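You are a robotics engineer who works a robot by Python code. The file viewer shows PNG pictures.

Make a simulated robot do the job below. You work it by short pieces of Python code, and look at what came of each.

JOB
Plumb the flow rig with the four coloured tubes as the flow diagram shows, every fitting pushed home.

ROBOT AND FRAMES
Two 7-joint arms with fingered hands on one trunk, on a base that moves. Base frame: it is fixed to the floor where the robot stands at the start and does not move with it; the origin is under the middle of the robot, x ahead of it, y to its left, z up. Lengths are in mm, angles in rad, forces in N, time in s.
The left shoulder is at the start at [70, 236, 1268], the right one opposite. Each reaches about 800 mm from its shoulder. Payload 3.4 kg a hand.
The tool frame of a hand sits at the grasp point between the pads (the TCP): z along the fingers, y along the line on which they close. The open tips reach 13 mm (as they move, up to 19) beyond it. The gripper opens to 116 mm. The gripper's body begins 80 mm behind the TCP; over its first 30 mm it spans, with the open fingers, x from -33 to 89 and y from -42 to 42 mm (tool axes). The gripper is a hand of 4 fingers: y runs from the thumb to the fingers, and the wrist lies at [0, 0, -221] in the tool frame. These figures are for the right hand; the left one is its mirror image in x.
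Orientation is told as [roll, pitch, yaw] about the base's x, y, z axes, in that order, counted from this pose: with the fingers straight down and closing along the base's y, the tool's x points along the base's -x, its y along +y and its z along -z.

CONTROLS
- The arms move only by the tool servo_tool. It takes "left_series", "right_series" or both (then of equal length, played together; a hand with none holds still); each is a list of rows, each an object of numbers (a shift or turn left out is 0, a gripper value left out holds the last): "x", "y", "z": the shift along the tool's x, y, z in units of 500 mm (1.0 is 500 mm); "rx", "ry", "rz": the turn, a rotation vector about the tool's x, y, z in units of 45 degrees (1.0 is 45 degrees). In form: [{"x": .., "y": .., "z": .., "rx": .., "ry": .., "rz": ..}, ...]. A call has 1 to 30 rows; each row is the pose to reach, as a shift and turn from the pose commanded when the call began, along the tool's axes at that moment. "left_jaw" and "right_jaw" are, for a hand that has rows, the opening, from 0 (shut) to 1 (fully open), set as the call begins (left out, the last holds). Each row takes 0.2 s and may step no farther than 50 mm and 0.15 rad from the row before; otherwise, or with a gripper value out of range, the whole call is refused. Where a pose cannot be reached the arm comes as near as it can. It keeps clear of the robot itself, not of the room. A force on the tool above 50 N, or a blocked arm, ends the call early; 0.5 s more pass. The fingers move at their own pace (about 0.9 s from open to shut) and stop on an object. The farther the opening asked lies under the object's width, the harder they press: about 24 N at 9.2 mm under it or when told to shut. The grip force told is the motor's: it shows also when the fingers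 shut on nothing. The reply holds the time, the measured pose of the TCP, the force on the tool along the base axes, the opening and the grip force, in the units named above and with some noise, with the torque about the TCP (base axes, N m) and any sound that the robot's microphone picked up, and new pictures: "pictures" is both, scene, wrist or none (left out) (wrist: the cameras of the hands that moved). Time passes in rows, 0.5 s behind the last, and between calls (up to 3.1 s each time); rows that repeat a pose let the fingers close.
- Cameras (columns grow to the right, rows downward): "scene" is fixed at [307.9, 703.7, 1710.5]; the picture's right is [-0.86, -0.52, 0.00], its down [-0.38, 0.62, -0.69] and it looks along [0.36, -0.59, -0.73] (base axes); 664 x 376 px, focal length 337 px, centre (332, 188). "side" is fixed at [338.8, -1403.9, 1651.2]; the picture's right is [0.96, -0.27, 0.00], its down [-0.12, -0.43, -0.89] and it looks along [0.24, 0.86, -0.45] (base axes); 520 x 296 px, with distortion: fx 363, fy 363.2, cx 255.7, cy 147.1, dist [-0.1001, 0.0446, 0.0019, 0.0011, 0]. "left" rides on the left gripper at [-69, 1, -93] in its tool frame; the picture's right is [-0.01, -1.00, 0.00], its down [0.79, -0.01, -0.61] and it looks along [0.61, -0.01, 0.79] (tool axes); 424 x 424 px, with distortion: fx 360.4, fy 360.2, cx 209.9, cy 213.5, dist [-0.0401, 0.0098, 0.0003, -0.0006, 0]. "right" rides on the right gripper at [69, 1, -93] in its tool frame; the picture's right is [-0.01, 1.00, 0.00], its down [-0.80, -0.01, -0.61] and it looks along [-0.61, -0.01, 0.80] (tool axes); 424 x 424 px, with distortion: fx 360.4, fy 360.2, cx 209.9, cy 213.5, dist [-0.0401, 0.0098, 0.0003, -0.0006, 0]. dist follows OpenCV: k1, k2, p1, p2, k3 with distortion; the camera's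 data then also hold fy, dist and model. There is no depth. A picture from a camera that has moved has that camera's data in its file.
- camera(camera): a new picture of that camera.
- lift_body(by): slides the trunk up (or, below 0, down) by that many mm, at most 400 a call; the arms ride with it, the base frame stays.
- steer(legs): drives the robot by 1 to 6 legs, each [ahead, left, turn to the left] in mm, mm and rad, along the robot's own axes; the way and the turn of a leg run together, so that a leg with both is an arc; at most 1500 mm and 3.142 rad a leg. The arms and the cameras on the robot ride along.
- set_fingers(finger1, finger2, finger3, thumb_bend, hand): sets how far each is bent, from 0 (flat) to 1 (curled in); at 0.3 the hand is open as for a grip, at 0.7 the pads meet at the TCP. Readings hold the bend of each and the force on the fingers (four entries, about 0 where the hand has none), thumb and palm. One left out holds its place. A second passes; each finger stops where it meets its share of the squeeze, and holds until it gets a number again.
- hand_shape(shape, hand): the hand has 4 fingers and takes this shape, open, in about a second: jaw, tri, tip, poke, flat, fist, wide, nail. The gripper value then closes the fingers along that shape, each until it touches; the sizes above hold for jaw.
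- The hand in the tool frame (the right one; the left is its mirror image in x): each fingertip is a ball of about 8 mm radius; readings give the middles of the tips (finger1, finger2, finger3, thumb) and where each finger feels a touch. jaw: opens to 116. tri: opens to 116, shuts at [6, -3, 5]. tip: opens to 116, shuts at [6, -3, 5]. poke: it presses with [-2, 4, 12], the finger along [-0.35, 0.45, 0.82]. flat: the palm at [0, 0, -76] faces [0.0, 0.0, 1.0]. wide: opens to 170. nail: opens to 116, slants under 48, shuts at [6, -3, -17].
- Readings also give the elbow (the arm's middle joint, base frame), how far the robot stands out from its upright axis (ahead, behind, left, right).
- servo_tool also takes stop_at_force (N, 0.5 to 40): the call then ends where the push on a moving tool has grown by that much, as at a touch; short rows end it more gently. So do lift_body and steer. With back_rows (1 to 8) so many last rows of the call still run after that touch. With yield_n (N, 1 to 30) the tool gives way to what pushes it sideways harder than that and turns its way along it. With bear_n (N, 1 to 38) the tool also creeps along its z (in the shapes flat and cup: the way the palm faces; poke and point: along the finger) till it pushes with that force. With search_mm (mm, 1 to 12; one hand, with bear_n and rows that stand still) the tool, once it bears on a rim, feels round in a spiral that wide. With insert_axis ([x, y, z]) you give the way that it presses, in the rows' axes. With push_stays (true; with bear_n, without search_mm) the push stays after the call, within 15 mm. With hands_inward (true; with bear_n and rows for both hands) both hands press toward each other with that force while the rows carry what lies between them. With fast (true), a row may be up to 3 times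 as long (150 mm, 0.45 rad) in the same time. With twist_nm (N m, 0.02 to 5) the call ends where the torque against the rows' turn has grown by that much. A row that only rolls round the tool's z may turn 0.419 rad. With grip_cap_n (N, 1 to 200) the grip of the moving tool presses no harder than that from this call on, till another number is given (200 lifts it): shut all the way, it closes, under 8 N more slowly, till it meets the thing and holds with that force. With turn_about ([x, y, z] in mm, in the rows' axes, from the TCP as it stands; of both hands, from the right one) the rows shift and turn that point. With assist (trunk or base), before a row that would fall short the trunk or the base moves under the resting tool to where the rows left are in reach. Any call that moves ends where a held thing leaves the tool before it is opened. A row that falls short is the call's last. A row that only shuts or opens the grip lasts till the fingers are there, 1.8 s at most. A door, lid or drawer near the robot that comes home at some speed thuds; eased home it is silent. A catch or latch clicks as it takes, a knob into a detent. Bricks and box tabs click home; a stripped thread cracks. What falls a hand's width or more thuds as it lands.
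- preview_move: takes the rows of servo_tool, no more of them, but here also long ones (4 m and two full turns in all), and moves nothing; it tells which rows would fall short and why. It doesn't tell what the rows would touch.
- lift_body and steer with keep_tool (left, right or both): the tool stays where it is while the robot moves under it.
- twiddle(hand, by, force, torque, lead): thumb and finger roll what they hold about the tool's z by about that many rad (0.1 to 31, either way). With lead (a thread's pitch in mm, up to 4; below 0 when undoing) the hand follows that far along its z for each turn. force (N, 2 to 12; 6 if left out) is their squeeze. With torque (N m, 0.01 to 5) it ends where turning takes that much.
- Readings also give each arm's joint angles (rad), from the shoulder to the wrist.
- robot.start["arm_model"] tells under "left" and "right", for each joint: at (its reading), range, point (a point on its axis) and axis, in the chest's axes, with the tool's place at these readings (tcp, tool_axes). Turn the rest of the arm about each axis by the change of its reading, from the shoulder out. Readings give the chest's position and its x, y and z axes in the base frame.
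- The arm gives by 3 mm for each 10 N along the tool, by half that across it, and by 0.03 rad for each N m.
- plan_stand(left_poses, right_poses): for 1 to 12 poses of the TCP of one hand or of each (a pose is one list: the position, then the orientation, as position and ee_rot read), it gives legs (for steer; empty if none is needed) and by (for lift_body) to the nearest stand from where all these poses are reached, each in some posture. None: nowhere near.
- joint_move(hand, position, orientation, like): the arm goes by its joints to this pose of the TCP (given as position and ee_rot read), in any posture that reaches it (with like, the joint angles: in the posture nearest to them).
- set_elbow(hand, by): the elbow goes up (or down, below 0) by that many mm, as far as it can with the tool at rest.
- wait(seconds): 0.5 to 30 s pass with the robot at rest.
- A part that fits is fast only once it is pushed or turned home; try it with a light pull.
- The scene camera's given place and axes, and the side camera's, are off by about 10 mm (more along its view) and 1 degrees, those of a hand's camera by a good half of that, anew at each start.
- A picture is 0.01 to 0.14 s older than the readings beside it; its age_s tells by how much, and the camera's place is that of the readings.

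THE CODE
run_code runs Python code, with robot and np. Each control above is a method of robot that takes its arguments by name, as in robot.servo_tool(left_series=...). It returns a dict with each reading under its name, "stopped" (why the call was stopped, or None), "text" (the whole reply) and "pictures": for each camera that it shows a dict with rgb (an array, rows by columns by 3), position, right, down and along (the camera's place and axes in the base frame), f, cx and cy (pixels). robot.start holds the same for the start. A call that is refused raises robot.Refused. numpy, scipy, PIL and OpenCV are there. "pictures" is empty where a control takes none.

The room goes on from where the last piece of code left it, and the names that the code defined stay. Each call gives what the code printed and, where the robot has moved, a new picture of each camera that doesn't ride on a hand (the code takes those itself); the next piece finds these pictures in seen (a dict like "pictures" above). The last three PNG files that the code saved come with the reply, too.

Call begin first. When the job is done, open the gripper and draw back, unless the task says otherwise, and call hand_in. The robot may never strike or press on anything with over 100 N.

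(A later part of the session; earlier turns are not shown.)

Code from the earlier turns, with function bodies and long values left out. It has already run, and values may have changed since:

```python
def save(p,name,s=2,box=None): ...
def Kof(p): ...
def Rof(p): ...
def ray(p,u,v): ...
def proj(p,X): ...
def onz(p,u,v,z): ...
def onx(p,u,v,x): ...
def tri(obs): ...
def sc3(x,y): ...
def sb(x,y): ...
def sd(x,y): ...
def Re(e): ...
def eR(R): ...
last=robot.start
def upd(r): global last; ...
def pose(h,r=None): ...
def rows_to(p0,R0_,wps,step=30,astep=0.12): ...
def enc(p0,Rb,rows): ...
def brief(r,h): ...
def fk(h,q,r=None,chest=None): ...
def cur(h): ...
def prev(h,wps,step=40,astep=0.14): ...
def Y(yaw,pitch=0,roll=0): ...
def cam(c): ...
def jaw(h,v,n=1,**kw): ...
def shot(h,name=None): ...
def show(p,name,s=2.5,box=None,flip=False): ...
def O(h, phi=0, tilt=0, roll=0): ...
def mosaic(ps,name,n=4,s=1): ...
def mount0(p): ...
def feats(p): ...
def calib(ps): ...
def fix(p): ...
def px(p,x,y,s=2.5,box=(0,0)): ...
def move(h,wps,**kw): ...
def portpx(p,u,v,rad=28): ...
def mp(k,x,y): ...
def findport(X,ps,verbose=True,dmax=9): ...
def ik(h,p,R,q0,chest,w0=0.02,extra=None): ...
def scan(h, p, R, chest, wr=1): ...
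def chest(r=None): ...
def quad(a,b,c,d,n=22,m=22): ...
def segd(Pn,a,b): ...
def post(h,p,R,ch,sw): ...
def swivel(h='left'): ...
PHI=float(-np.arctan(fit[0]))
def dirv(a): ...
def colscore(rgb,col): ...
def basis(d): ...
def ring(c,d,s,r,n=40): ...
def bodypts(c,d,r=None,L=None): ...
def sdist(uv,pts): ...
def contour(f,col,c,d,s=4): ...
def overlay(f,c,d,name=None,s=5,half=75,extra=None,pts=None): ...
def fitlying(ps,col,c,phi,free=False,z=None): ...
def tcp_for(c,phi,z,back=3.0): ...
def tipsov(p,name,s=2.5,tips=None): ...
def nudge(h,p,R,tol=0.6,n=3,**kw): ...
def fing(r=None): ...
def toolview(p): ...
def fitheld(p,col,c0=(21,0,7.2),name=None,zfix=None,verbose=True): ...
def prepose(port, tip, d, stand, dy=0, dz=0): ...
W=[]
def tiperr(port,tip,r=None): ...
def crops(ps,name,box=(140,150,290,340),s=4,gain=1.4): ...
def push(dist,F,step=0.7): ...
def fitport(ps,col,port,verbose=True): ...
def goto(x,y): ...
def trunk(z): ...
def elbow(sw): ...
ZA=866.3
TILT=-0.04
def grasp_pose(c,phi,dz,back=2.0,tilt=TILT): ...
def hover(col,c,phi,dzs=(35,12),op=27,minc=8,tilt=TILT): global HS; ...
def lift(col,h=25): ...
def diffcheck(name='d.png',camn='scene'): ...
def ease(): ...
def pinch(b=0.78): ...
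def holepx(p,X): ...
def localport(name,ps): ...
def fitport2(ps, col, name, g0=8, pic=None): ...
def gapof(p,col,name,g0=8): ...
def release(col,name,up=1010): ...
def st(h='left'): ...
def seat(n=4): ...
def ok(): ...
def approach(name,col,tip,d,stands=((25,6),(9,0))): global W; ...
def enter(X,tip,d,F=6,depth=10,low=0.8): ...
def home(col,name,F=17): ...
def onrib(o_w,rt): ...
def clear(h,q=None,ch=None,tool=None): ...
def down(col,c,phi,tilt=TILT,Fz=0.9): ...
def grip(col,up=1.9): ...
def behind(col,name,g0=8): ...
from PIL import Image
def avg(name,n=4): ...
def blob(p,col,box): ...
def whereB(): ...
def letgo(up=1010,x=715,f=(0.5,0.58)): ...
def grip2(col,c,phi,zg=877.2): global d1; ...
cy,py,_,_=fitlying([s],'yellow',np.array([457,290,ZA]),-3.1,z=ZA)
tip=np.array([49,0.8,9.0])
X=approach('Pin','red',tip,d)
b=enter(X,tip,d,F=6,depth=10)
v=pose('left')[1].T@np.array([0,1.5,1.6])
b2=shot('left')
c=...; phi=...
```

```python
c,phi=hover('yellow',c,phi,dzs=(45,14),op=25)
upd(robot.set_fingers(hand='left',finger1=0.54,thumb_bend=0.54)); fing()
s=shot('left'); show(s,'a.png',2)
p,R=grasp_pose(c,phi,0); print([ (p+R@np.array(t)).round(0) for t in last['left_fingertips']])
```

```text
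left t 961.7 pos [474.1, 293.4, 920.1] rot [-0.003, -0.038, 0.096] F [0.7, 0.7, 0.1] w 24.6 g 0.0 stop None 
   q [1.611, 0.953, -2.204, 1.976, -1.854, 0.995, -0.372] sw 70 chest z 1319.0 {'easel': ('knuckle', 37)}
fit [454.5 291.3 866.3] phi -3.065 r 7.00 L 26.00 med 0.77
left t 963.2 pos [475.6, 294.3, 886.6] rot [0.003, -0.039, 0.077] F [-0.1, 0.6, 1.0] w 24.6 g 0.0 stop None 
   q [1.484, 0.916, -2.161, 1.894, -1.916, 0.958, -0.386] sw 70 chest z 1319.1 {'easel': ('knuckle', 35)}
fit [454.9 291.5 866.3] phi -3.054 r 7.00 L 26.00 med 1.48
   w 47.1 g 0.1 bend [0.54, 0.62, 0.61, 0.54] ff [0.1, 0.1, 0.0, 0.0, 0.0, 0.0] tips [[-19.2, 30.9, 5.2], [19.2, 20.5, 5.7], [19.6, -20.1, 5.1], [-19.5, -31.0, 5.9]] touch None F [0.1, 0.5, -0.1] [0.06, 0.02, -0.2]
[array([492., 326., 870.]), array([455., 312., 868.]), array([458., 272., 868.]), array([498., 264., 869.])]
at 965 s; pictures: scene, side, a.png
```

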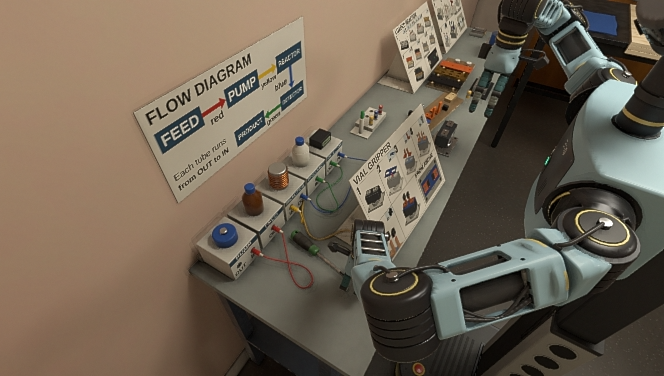

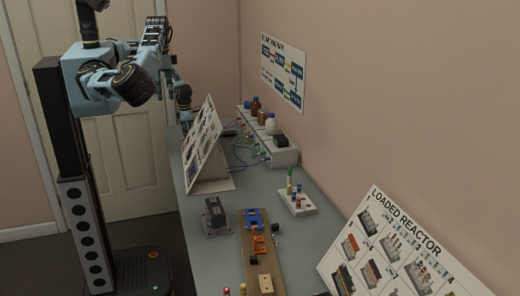

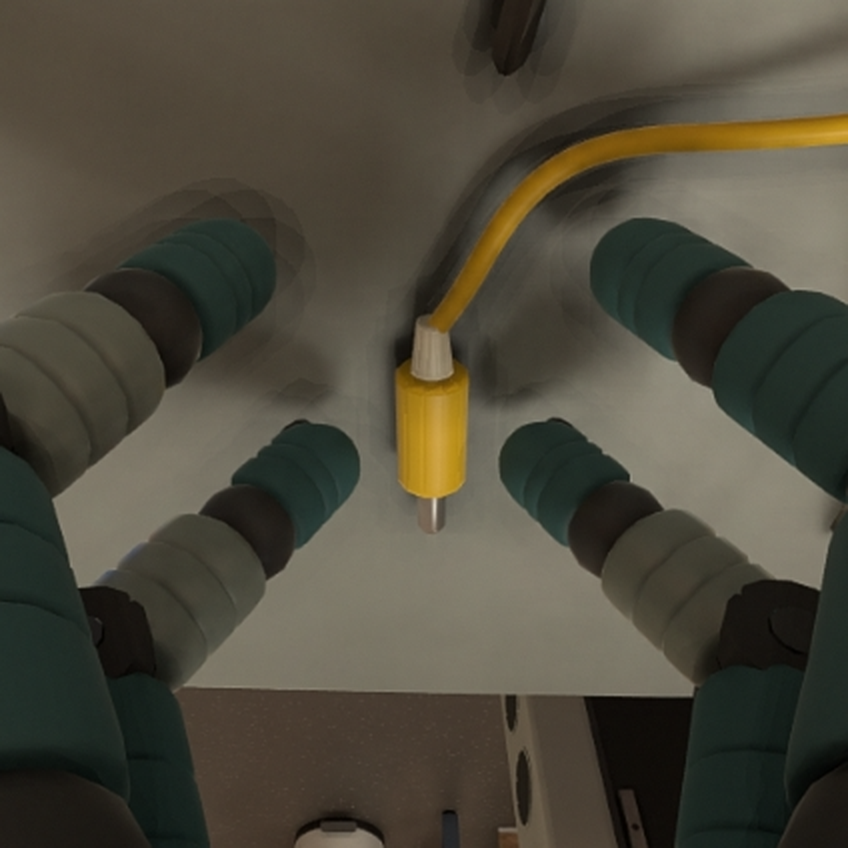

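```python
r=move('left',[grasp_pose(c,phi,4)],step=3,quiet=True,stop_at_force=3)
res=grip2('yellow',c,phi,zg=876.0); st()
```

```text
err [-0.5 -0.2  1.1] [0.0, 0.2, 0.0, 0.0]
   err [ 1.5 -0.9  0. ] [0.0, 0.0, 0.0, 0.0]
   w 47.1 g 8.0 bend [0.54, 0.66, 0.67, 0.54] ff [0.0, 8.6, 7.4, 0.0, 0.0, 0.0] tips [[-19.2, 30.9, 5.2], [18.6, 13.3, 7.3], [18.7, -11.9, 7.4], [-19.5, -31.0, 5.9]] touch [None, [19.4, 9.0, 10.3], [18.5, -6.3, 7.2], None] F [-0.3, -0.5, 3.3] [-0.04, 0.12, 2.12]
   z at grip 876.6
   w 47.1 g 6.7 bend [0.54, 0.66, 0.67, 0.54] ff [0.0, 7.0, 7.0, 0.0, 0.0, 0.0] tips [[-19.2, 30.9, 5.2], [18.6, 13.3, 7.3], [18.6, -10.4, 5.6], [-19.5, -31.0, 5.9]] touch [None, [19.5, 7.9, 8.3], [19.0, -6.6, 6.8], None] F [-0.6, -0.4, -0.2] None
held centre [23.2  1.  12.3] yaw -0.026 pitch(down+) -0.063 tip [50.1  0.3 10.6] med 0.41
   q [1.471, 0.909, -2.155, 1.885, -1.923, 0.955, -0.374] sw 71 chest z 1319.1 {'easel': ('knuckle', 33)}
at 974 s; pictures: scene, side, b.png
```

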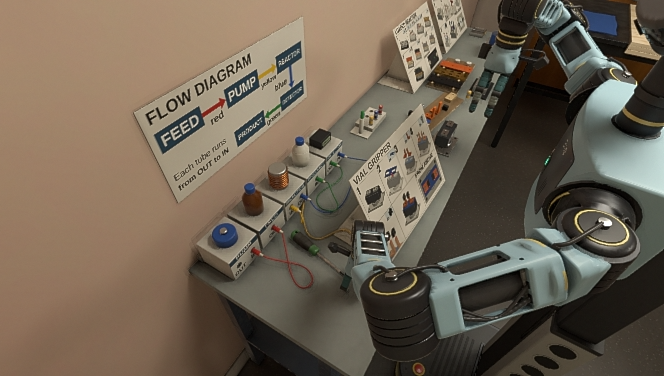

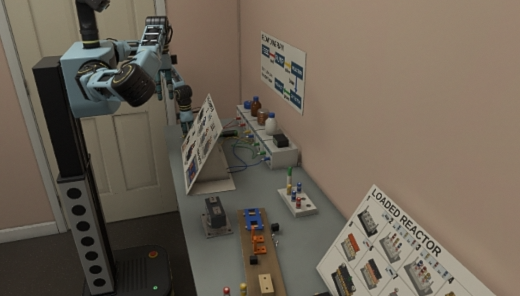

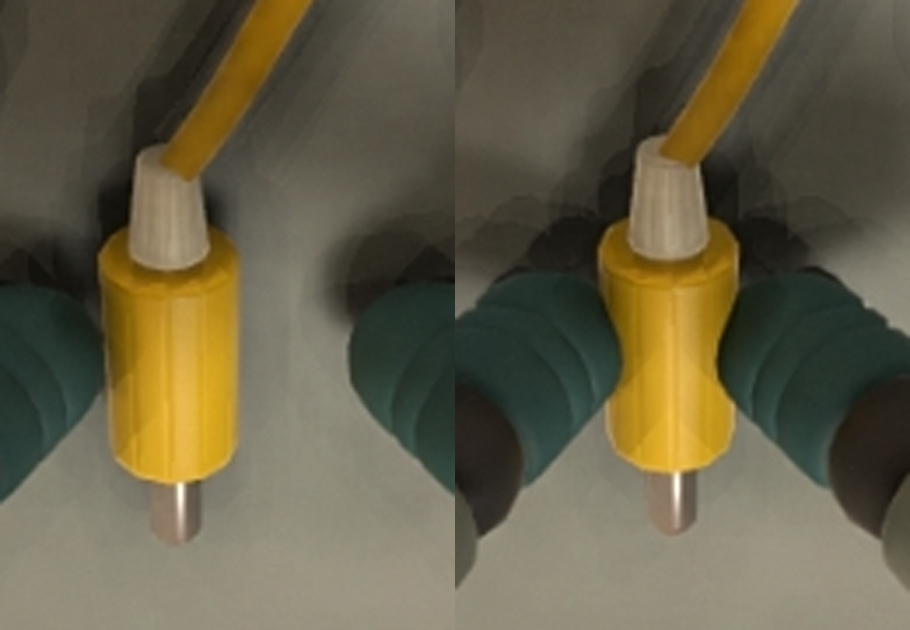

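```python
def held(): return min(last['left_finger forces'][1:3])>3.5
p,R=pose('left')
r=move('left',[(p+[-3,8,40],R),([480,335,1030],O('left',-2.9,TILT)),([500,360,1090],O('left',-2.2,TILT))],step=12,quiet=True); fing(); st()
a=shot('left')
if held():
    trunk(1370)
    r=move('left',[([525,400,1140],O('left',-1.3,TILT)),([550,420,1120],O('left',-0.4,TILT))],step=12,quiet=True); fing(); st()
S2=cam('scene'); b=shot('left')
crops([S2],'b.png',box=(205,170,420,350),s=4); crops([a,b],'a.png',box=(0,0,424,424),s=1.7)
```

```text
w 47.1 g 7.0 bend [0.54, 0.66, 0.67, 0.54] ff [0.0, 6.8, 6.9, 0.0, 0.1, 0.0] tips [[-19.2, 30.9, 5.2], [18.6, 13.3, 7.3], [18.6, -10.4, 5.6], [-19.5, -31.0, 5.9]] touch [None, [19.8, 7.9, 8.2], [18.3, -6.2, 6.7], None] F [0.2, -0.5, -0.1] None
   q [1.831, 1.232, -1.894, 2.028, -1.573, 1.466, 0.155] sw 84 chest z 1323.3 {'easel': ('knuckle', 115)}
chest [75.6, 58.8, 1367.6] None
   w 47.1 g 7.0 bend [0.54, 0.66, 0.67, 0.54] ff [0.1, 6.8, 6.9, 0.0, 0.1, 0.0] tips [[-19.2, 30.9, 5.2], [18.6, 13.3, 7.3], [18.6, -10.4, 5.6], [-19.5, -31.0, 5.9]] touch [None, [19.3, 7.7, 8.0], [18.9, -6.4, 7.0], None] F [-0.1, 0.3, 0.7] None
   q [1.752, 1.155, -1.883, 1.669, -1.51, 1.459, 1.662] sw 81 chest z 1370.5 {}
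at 984 s; pictures: scene, side, b.png, a.png
```

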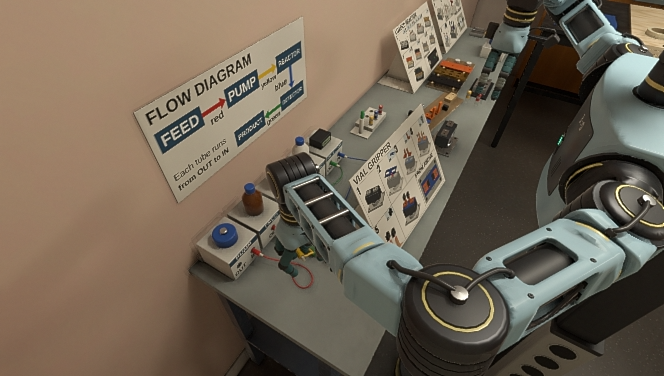

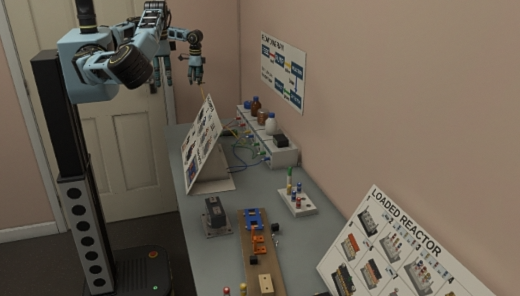

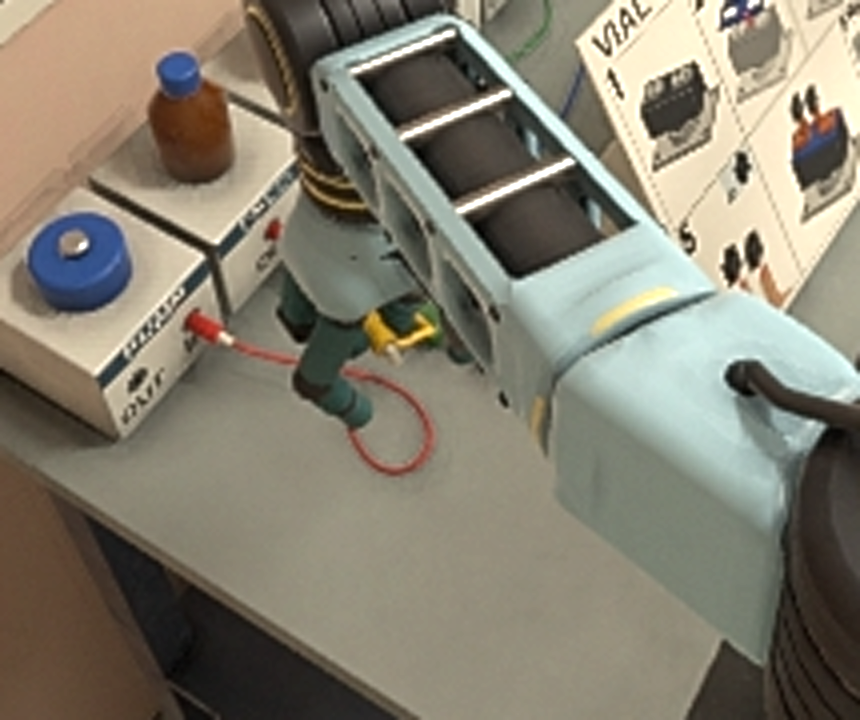

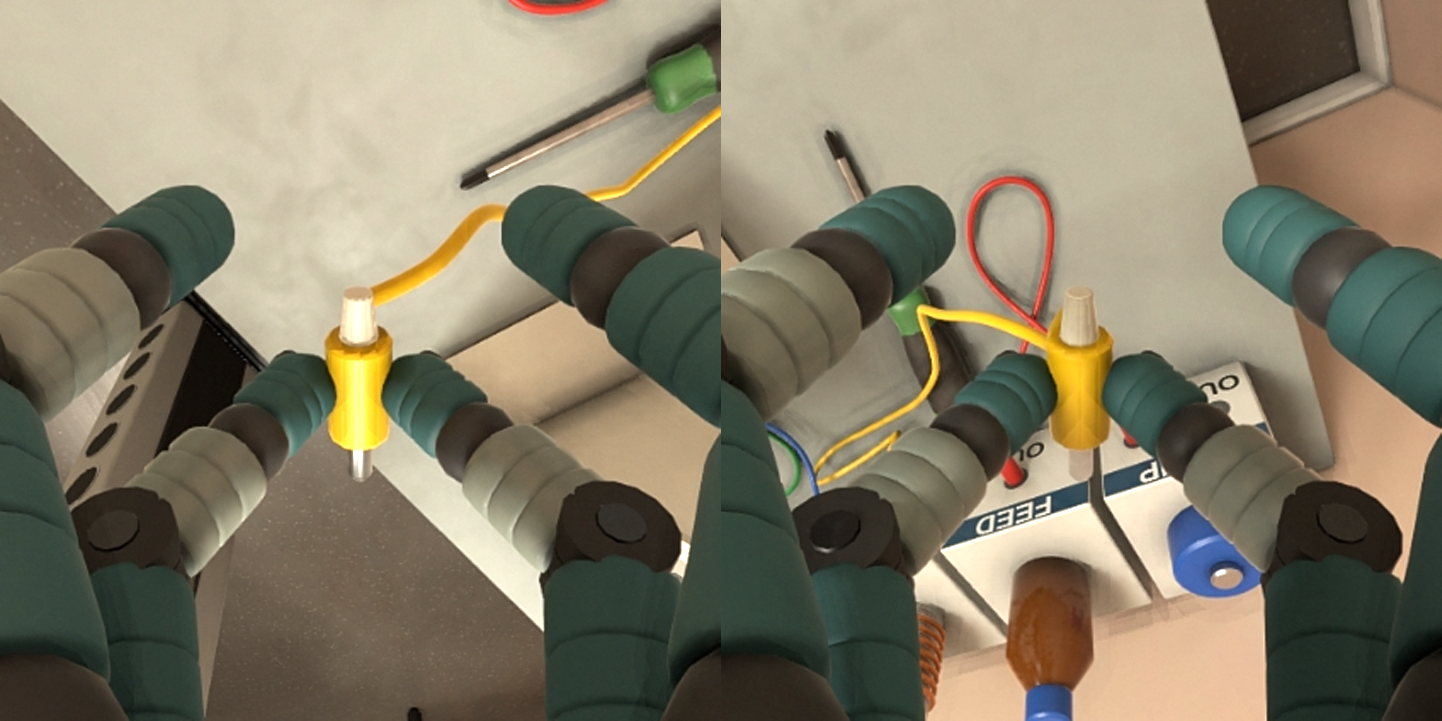

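```python
r=move('left',[([530,435,1050],O('left',-0.1,TILT))],step=10,quiet=True); fing()
trunk(1325)
r=move('left',[([525,440,965],O('left',0,TILT))],step=10,quiet=True); fing(); st()
a=shot('left')
if held():
    goto(165,70); fing(); st()
    r=move('left',[([660,438,950],O('left',PHI,TILT)),([680,434,942],O('left',PHI,TILT))],step=10,quiet=True); fing(); elbow(60); st()
S2=cam('scene'); b=shot('left'); fitheld(b,'yellow')
crops([S2],'b.png',box=(205,170,420,350),s=4); crops([a,b],'a.png',box=(0,0,424,424),s=1.7)
```

```text
w 47.1 g 7.1 bend [0.54, 0.66, 0.67, 0.54] ff [0.0, 6.8, 7.0, 0.1, 0.0, 0.0] tips [[-19.2, 30.9, 5.2], [18.6, 13.3, 7.3], [18.6, -10.4, 5.6], [-19.5, -31.0, 5.9]] touch [None, [19.2, 7.9, 8.7], [18.8, -6.0, 6.5], None] F [0.3, 0.7, -0.7] None
chest [74.7, 58.9, 1326.3] None
   w 47.1 g 7.5 bend [0.54, 0.66, 0.67, 0.54] ff [0.0, 6.8, 6.9, 0.0, 0.1, 0.0] tips [[-19.2, 30.9, 5.2], [18.6, 13.3, 7.3], [18.6, -10.4, 5.6], [-19.5, -31.0, 5.9]] touch [None, [18.5, 7.5, 7.8], [18.9, -5.9, 6.7], None] F [0.8, 0.2, -0.8] None
   q [1.559, 1.176, -1.986, 1.642, -1.59, 1.182, 2.035] sw 74 chest z 1326.2 {}
base [168.6, 75.6, -0.002] L [621.5, 453.0, 965.5] None
   w 47.1 g 6.5 bend [0.54, 0.66, 0.67, 0.54] ff [0.0, 6.8, 6.8, 0.0, 0.0, 0.0] tips [[-19.2, 30.9, 5.2], [18.6, 13.3, 7.3], [18.6, -10.4, 5.6], [-19.5, -31.0, 5.9]] touch [None, [18.8, 7.8, 8.2], [19.4, -6.0, 8.0], None] F [-0.5, 0.2, 0.0] None
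   q [1.56, 1.178, -1.986, 1.644, -1.592, 1.18, 2.037] sw 74 chest z 1327.4 {}
   w 47.1 g 7.5 bend [0.54, 0.66, 0.67, 0.54] ff [0.0, 6.8, 7.0, 0.1, 0.1, 0.1] tips [[-19.2, 30.9, 5.2], [18.6, 13.3, 7.3], [18.6, -10.4, 5.6], [-19.5, -31.0, 5.9]] touch [None, [18.6, 8.2, 8.1], [18.9, -5.4, 7.1], None] F [0.6, -0.2, -0.9] None
   q [1.604, 0.876, -2.175, 1.321, -1.375, 1.052, 1.967] sw 63 chest z 1329.6 {'mods': ('hand', 76), 'bottles': ('hand', 126)}
held centre [20.6  1.1  9.7] yaw -0.026 pitch(down+) 0.004 tip [47.6  0.4  9.9] med 0.36
at 996 s; pictures: scene, side, b.png, a.png
```

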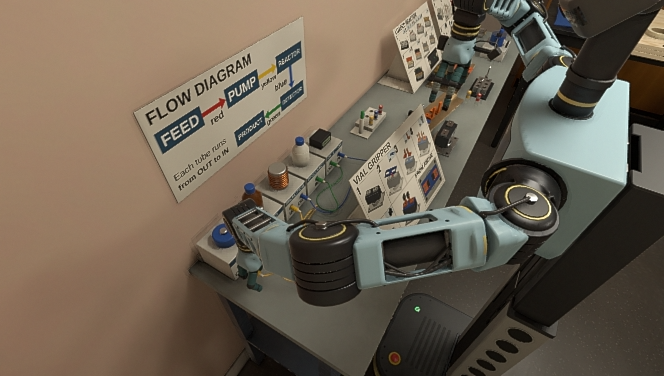

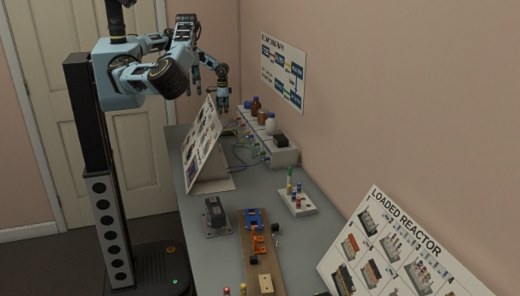

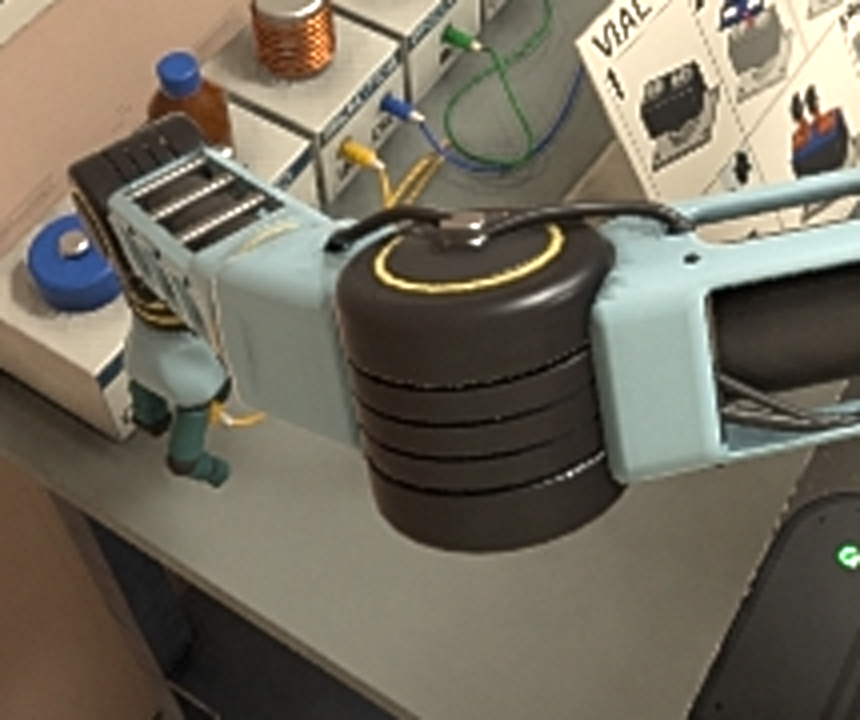

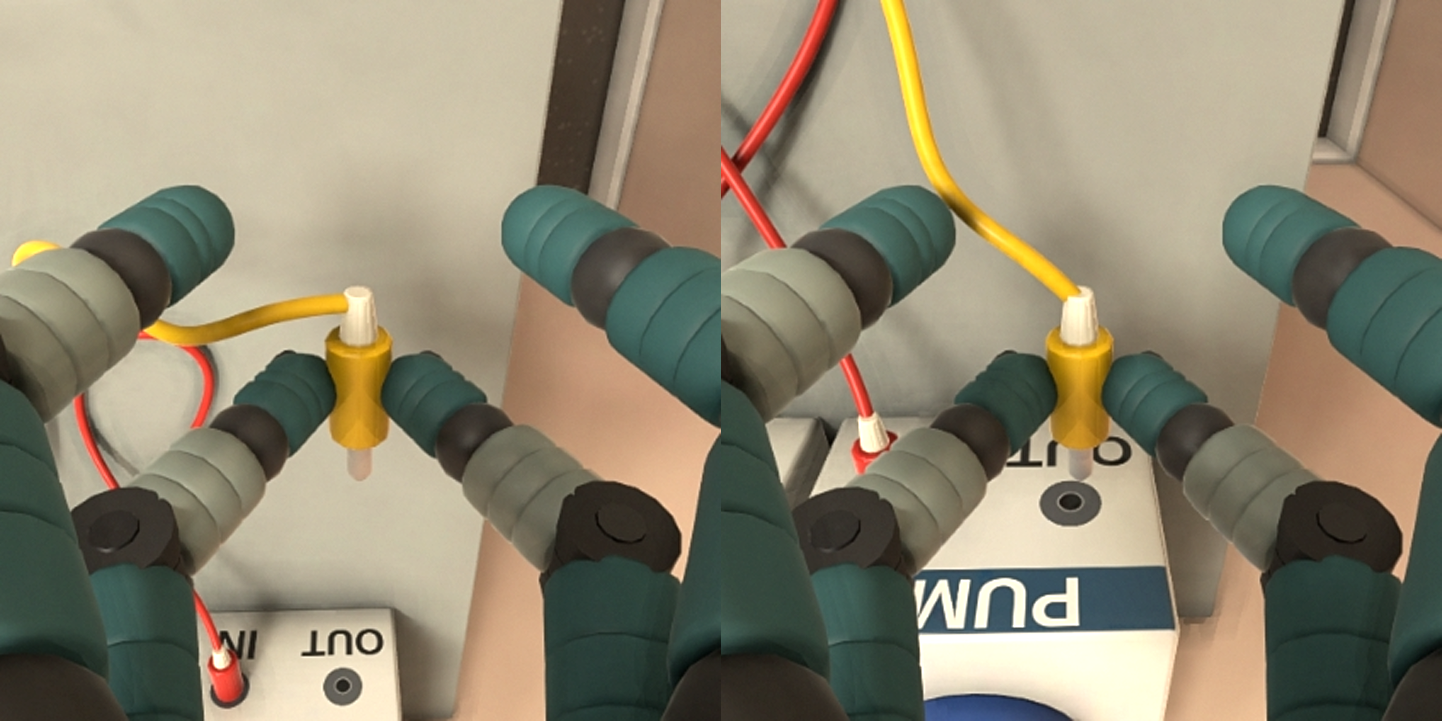

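```python
d=np.array([1,-0.02,-0.025]); d/=np.linalg.norm(d); tip=np.array([48.7,0.4,8.8])
X=approach('Pout','yellow',tip,d)
crops(W,'b.png',box=(110,100,330,370),s=3)
```

```text
w 47.1 g 6.7 bend [0.54, 0.66, 0.67, 0.54] ff [0.1, 6.8, 6.9, 0.1, 0.0, 0.1] tips [[-19.2, 30.9, 5.2], [18.6, 13.3, 7.3], [18.6, -10.4, 5.6], [-19.5, -31.0, 5.9]] touch [None, [19.2, 7.6, 8.3], [19.8, -5.1, 6.6], None] F [1.0, -0.6, -0.2] [0.1, -0.3, -0.08]
   q [1.534, 0.766, -2.164, 1.129, -1.292, 1.023, 1.857] sw 60 chest z 1320.1 {'mods': ('hand', 40), 'bottles': ('hand', 110)}
   port [765.6 431.  905.2] score 60
   port [765.6 432.  905.5] score 52
prior [765.6 432.2 906.1]
held centre [19.6  1.2  8.5] yaw -0.021 pitch(down+) 0.040 tip [46.6  0.6  9.6] med 0.49
tiperr [-8.1  1.  -0. ]
at 999 s; pictures: scene, side, a.png, b.png
```

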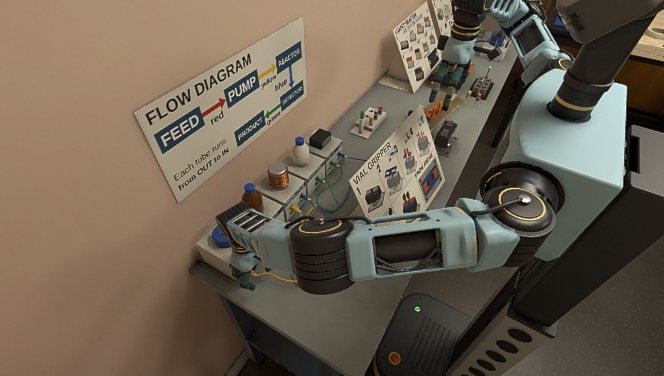

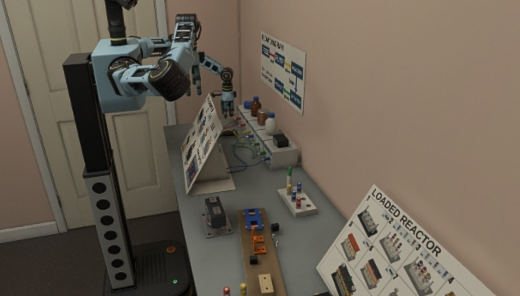

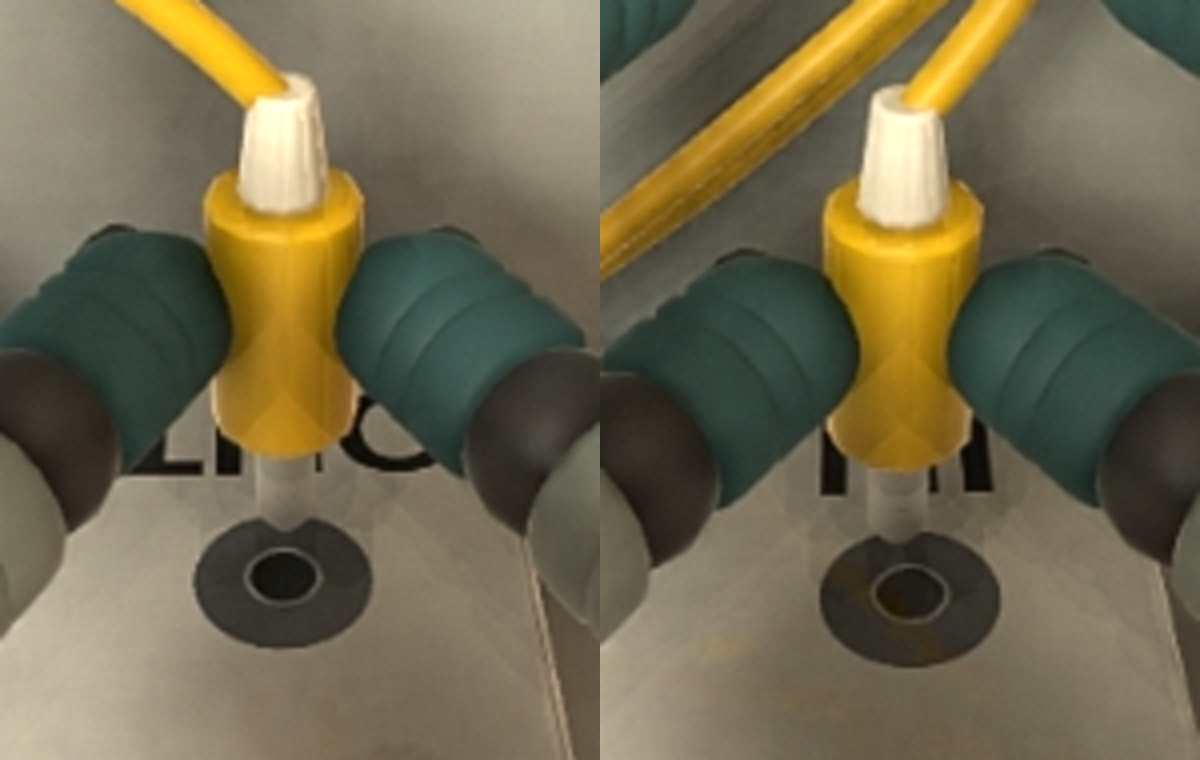

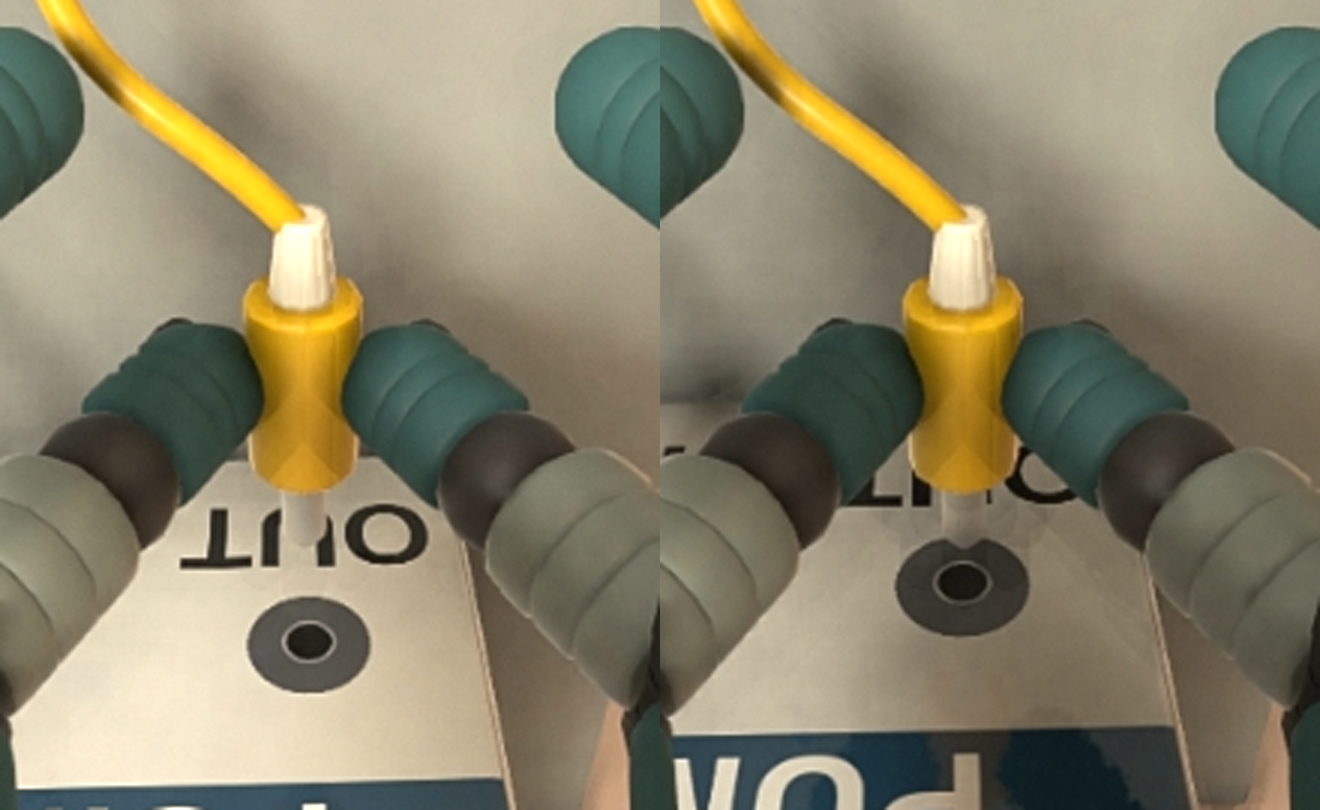

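```python
X[1]=432.4; tip=np.array([48.3,0.6,9.3])
b=enter(X,tip,d,F=6,depth=10)
```

```text
pre [-4.1  0.4  0.8]
left t 1004.2 pos [726.0, 432.3, 914.1] rot [-0.003, -0.029, -3.142] F [-2.6, 0.5, 0.3] w 47.1 g 6.7 stop None 
   w 47.1 g 6.7 bend [0.54, 0.66, 0.68, 0.54] ff [0.0, 6.3, 6.9, 0.1, 0.0, 0.1] tips [[-19.2, 30.9, 5.2], [18.6, 13.3, 7.3], [18.6, -10.4, 5.6], [-19.5, -31.0, 5.9]] touch [None, [17.8, 7.6, 8.6], [18.7, -6.5, 7.7], None] F [-2.6, 0.5, 0.3] None
   in [ 8.4 -0.8 -2.2]
   w 47.1 g 6.1 bend [0.54, 0.66, 0.68, 0.54] ff [0.0, 6.3, 6.7, 0.0, 0.0, 0.1] tips [[-19.2, 30.9, 5.2], [18.6, 13.3, 7.3], [18.6, -10.4, 5.6], [-19.5, -31.0, 5.9]] touch [None, [18.0, 8.9, 7.5], [18.6, -5.7, 7.0], None] F [-1.5, 0.4, 0.0] [-2.94, 0.27, 0.16]
at 1005 s; pictures: scene, side, a.png
```

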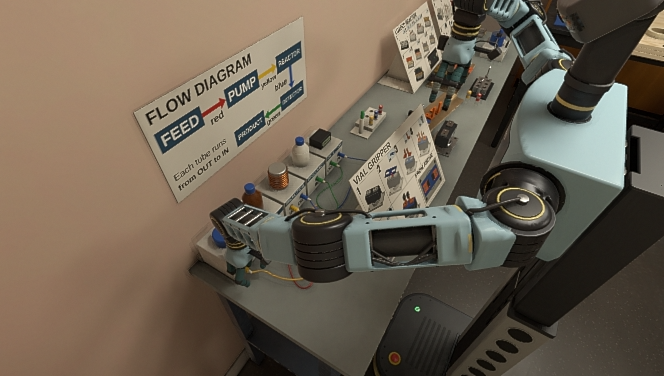

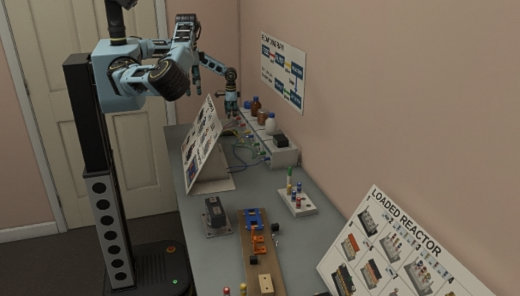

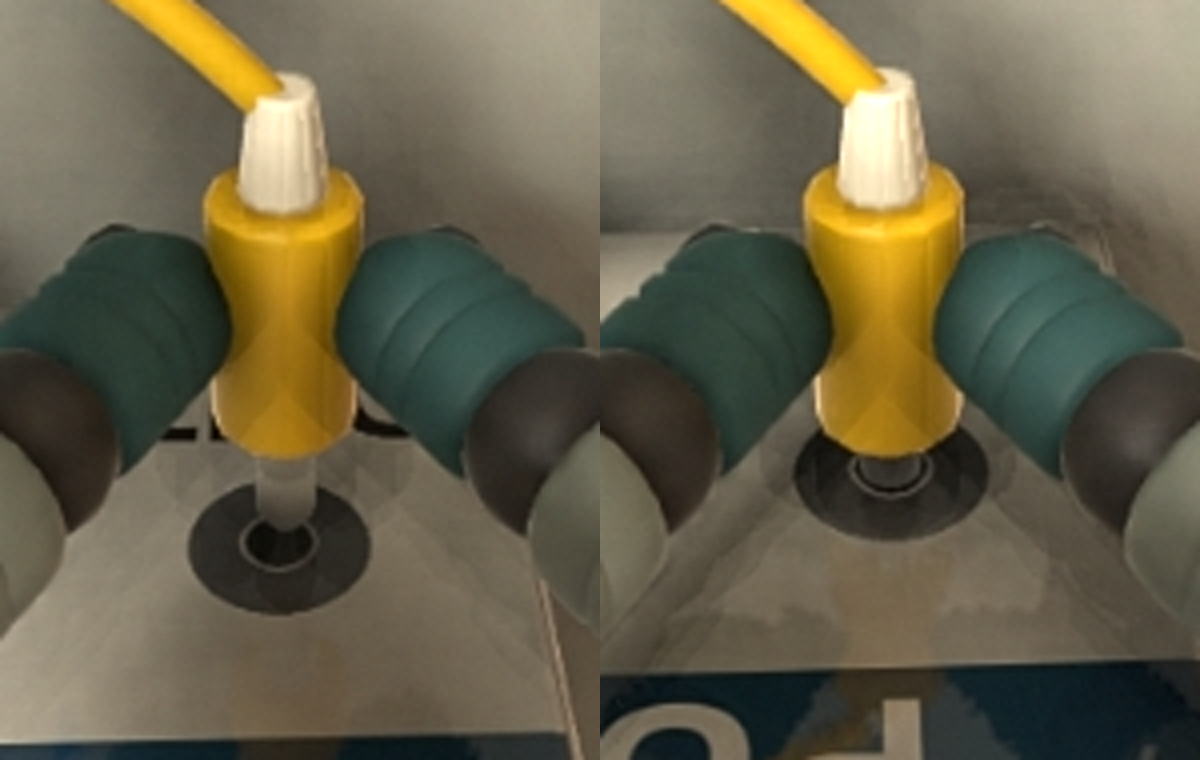

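```python
r=push(1.5,4,step=0.7); fing()
home('yellow','Pout')
```

```text
push: moved 1.0 F [-5.0, 0.5, 0.5] [-5.56, 0.4, 0.57]  []
   w 47.1 g 6.6 bend [0.54, 0.66, 0.68, 0.54] ff [0.0, 6.5, 6.7, 0.0, 0.0, 0.0] tips [[-19.2, 30.9, 5.2], [18.6, 13.3, 7.3], [18.6, -10.4, 5.6], [-19.5, -31.0, 5.9]] touch [None, [17.3, 8.2, 8.5], [19.1, -6.4, 6.6], None] F [-5.0, 0.5, 0.5] [-5.56, 0.4, 0.57]
port [765.6 432.2 905.3] score 24 gap 7.0 yaw 0.016 med 1.03
   nudge err [-0.2 -0.8  1.4] [ 1. -2. -2.] F [0.4, -0.5, 0.6] 
   nudge err [-0.2  1.4  0. ] [-1. -2. -2.] F [-0.7, 0.4, 0.3] 
   nudge err [-1.1 -0.3 -0.3] [-1. -2. -2.] F [0.3, 0.4, 0.2] 
   w 47.1 g 4.0 bend [0.54, 0.69, 0.7, 0.54] ff [0.0, 2.4, 5.7, 0.1, 0.0, 0.1] tips [[-19.2, 30.9, 5.2], [19.1, 9.0, 5.1], [18.4, -8.1, 4.5], [-19.5, -31.0, 5.9]] touch [None, [19.2, 2.8, 3.1], [19.3, -2.5, 3.3], None] F [-0.2, -0.1, -0.6] [-0.71, 0.32, -0.04]
   q [1.524, 0.775, -2.173, 1.166, -1.325, 0.977, 1.915] sw 60 chest z 1319.8 {'mods': ('hand', 38), 'bottles': ('hand', 110)}
push: moved 13.0 F [-16.4, 0.1, -0.3] [-16.12, -0.34, -0.08]  ['heard: snap']
   w 47.3 g 10.1 bend [0.54, 0.71, 0.69, 0.54] ff [0.1, 8.7, 11.5, 0.0, 0.1, 0.0] tips [[-19.2, 30.9, 5.2], [18.8, 6.9, 4.6], [19.2, -9.4, 3.7], [-19.5, -31.0, 5.9]] touch [None, [21.8, 4.0, 2.6], [21.6, -6.9, 2.7], None] F [-16.4, 0.1, -0.3] [-16.12, -0.34, -0.08]
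left t 1018.8 pos [716.6, 429.3, 906.8] rot [-0.003, -0.008, -3.124] F [-16.4, 0.1, -0.3] w 47.3 g 10.1 stop None 
tcp from face -48.9
at 1019 s; pictures: scene, side, a.png
```

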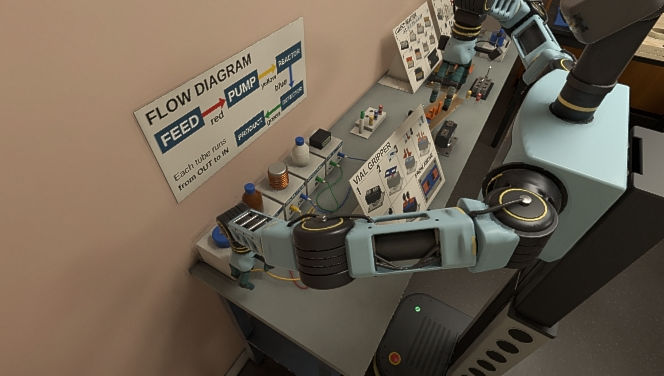

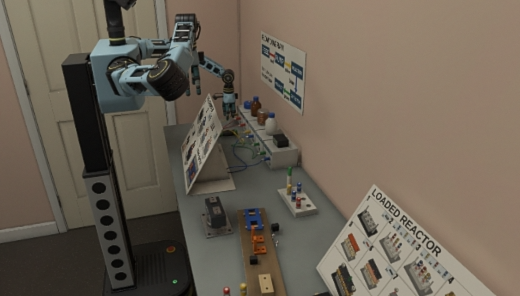

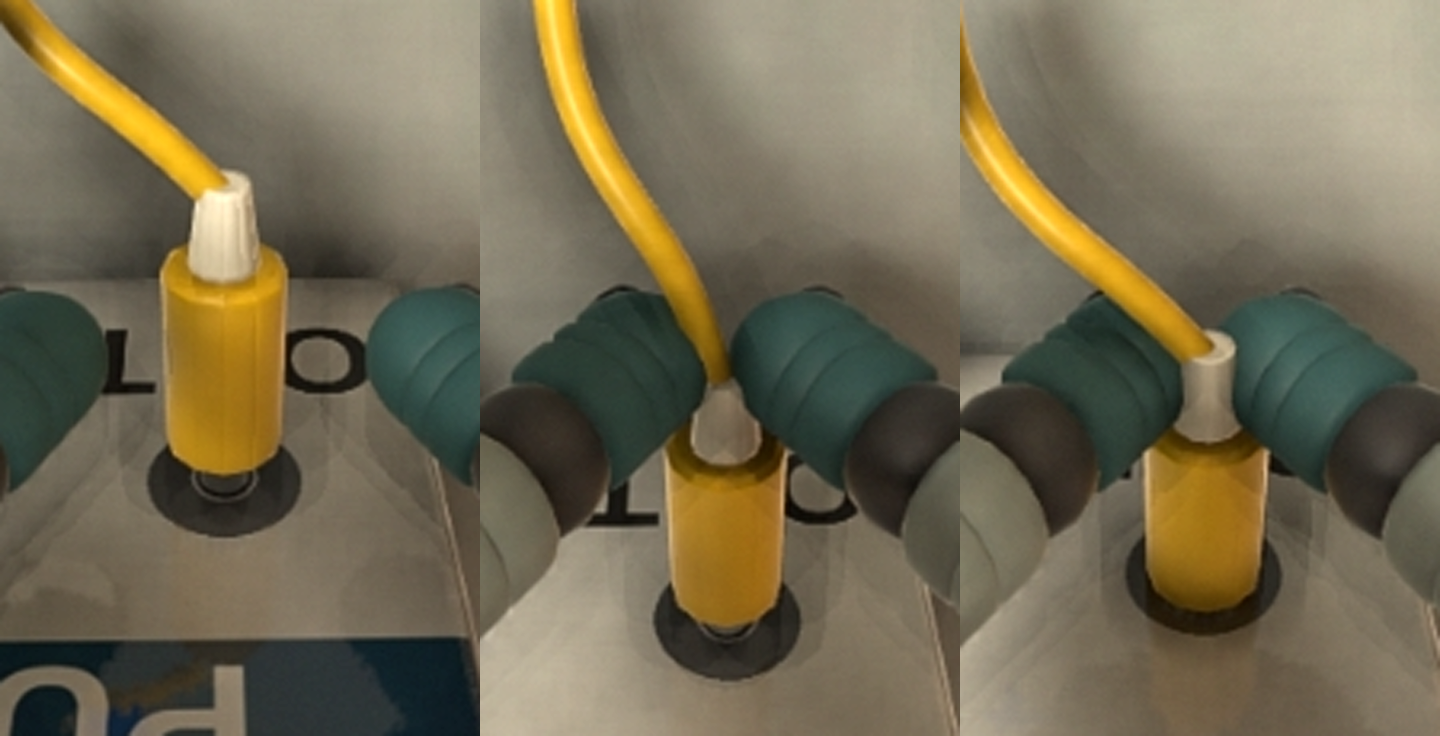

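```python
letgo(up=1020,x=705,f=(0.46,0.58))
```

```text
w 69.6 g 0.1 bend [0.46, 0.58, 0.58, 0.46] ff [0.0, 0.1, 0.0, 0.0, 0.0, 0.0] tips [[-19.2, 41.8, 5.0], [18.8, 25.3, 4.2], [18.6, -26.1, 3.5], [-19.2, -41.6, 4.8]] touch None F [0.0, 0.4, 0.1] [-2.45, 0.3, 0.07]
   w 69.6 g 0.1 bend [0.46, 0.58, 0.57, 0.46] ff [0.0, 0.0, 0.0, 0.0, 0.0, 0.0] tips [[-19.2, 41.8, 5.0], [19.5, 25.4, 4.5], [19.3, -27.2, 4.0], [-19.2, -41.6, 4.8]] touch None F [0.2, 0.4, 0.1] None
left t 1025.5 pos [704.2, 429.3, 1018.9] rot [0.0, 0.003, -3.126] F [-1.0, -0.3, 0.1] w 69.7 g 0.0 stop None 
   q [1.822, 0.901, -2.192, 1.381, -1.325, 1.19, 1.972] sw 66 chest z 1316.6 {'bottles': ('hand', 126)}
at 1026 s; pictures: scene, side, a.png
```

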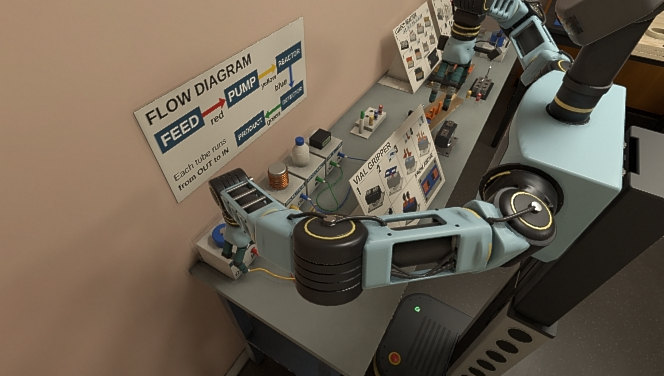

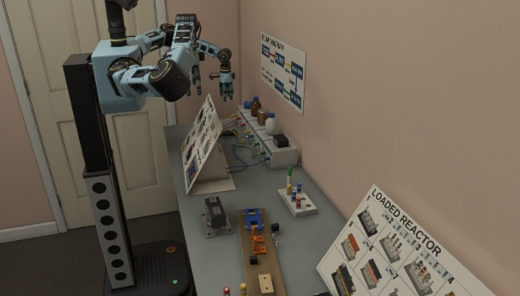

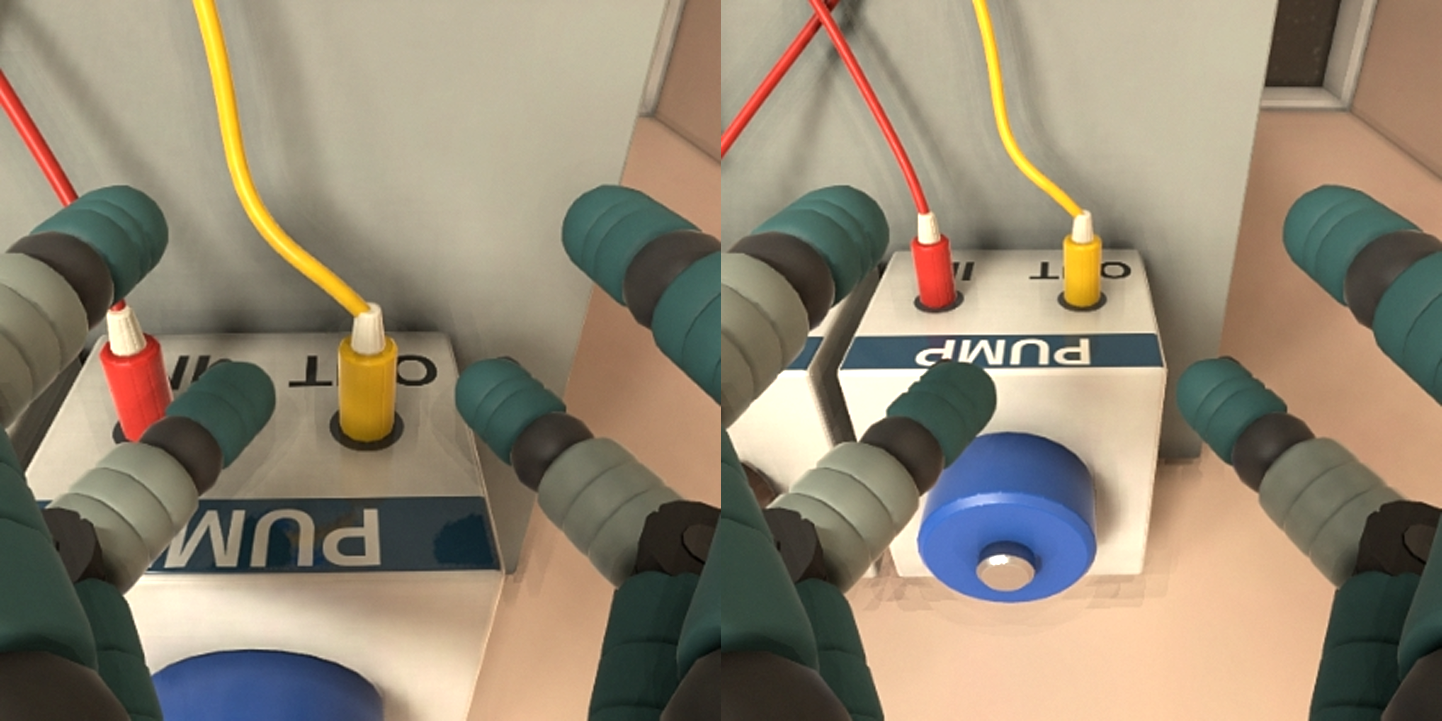

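```python
R0=O('left',PHI)
r=move('left',[([712,290,1040],R0)],step=15,quiet=True,jaw=70/116); st(); k1=shot('left')
trunk(1342); goto(172,-45); st(); k2=shot('left')
goto(172,-215); st(); k3=shot('left')
crops([k1,k2,k3],'a.png',box=(40,60,390,260),s=1.5)
def stack(ps,f,box,s):
    ims=[np.array(Image.fromarray(p['rgb']).crop(box).resize((int((box[2]-box[0])*s),int((box[3]-box[1])*s)),Image.LANCZOS)) for p in ps]
    Image.fromarray(np.vstack(ims)).save(f)
stack([k1,k2,k3],'a.png',(40,80,390,210),3.2)
```

```text
q [0.7, 0.44, 0.099, 1.253, -2.845, 2.005, 3.021] sw 165 chest z 1318.9 {}
chest [174.8, 73.5, 1338.6] None
base [171.7, -48.3, -0.004] L [703.1, 382.9, 1054.3] None
   q [0.705, 0.435, 0.105, 1.255, -2.855, 2.012, 3.016] sw 165 chest z 1339.5 {'easel': ('elbow', 104), 'bottles': ('cam', 109)}
base [175.2, -206.0, 0.009] L [704.7, 222.8, 1053.1] None
   q [0.705, 0.435, 0.105, 1.253, -2.855, 2.011, 3.016] sw 165 chest z 1339.9 {'easel': ('fore', 42), 'bottles': ('hand', 98)}
at 1037 s; pictures: scene, side, a.png
```

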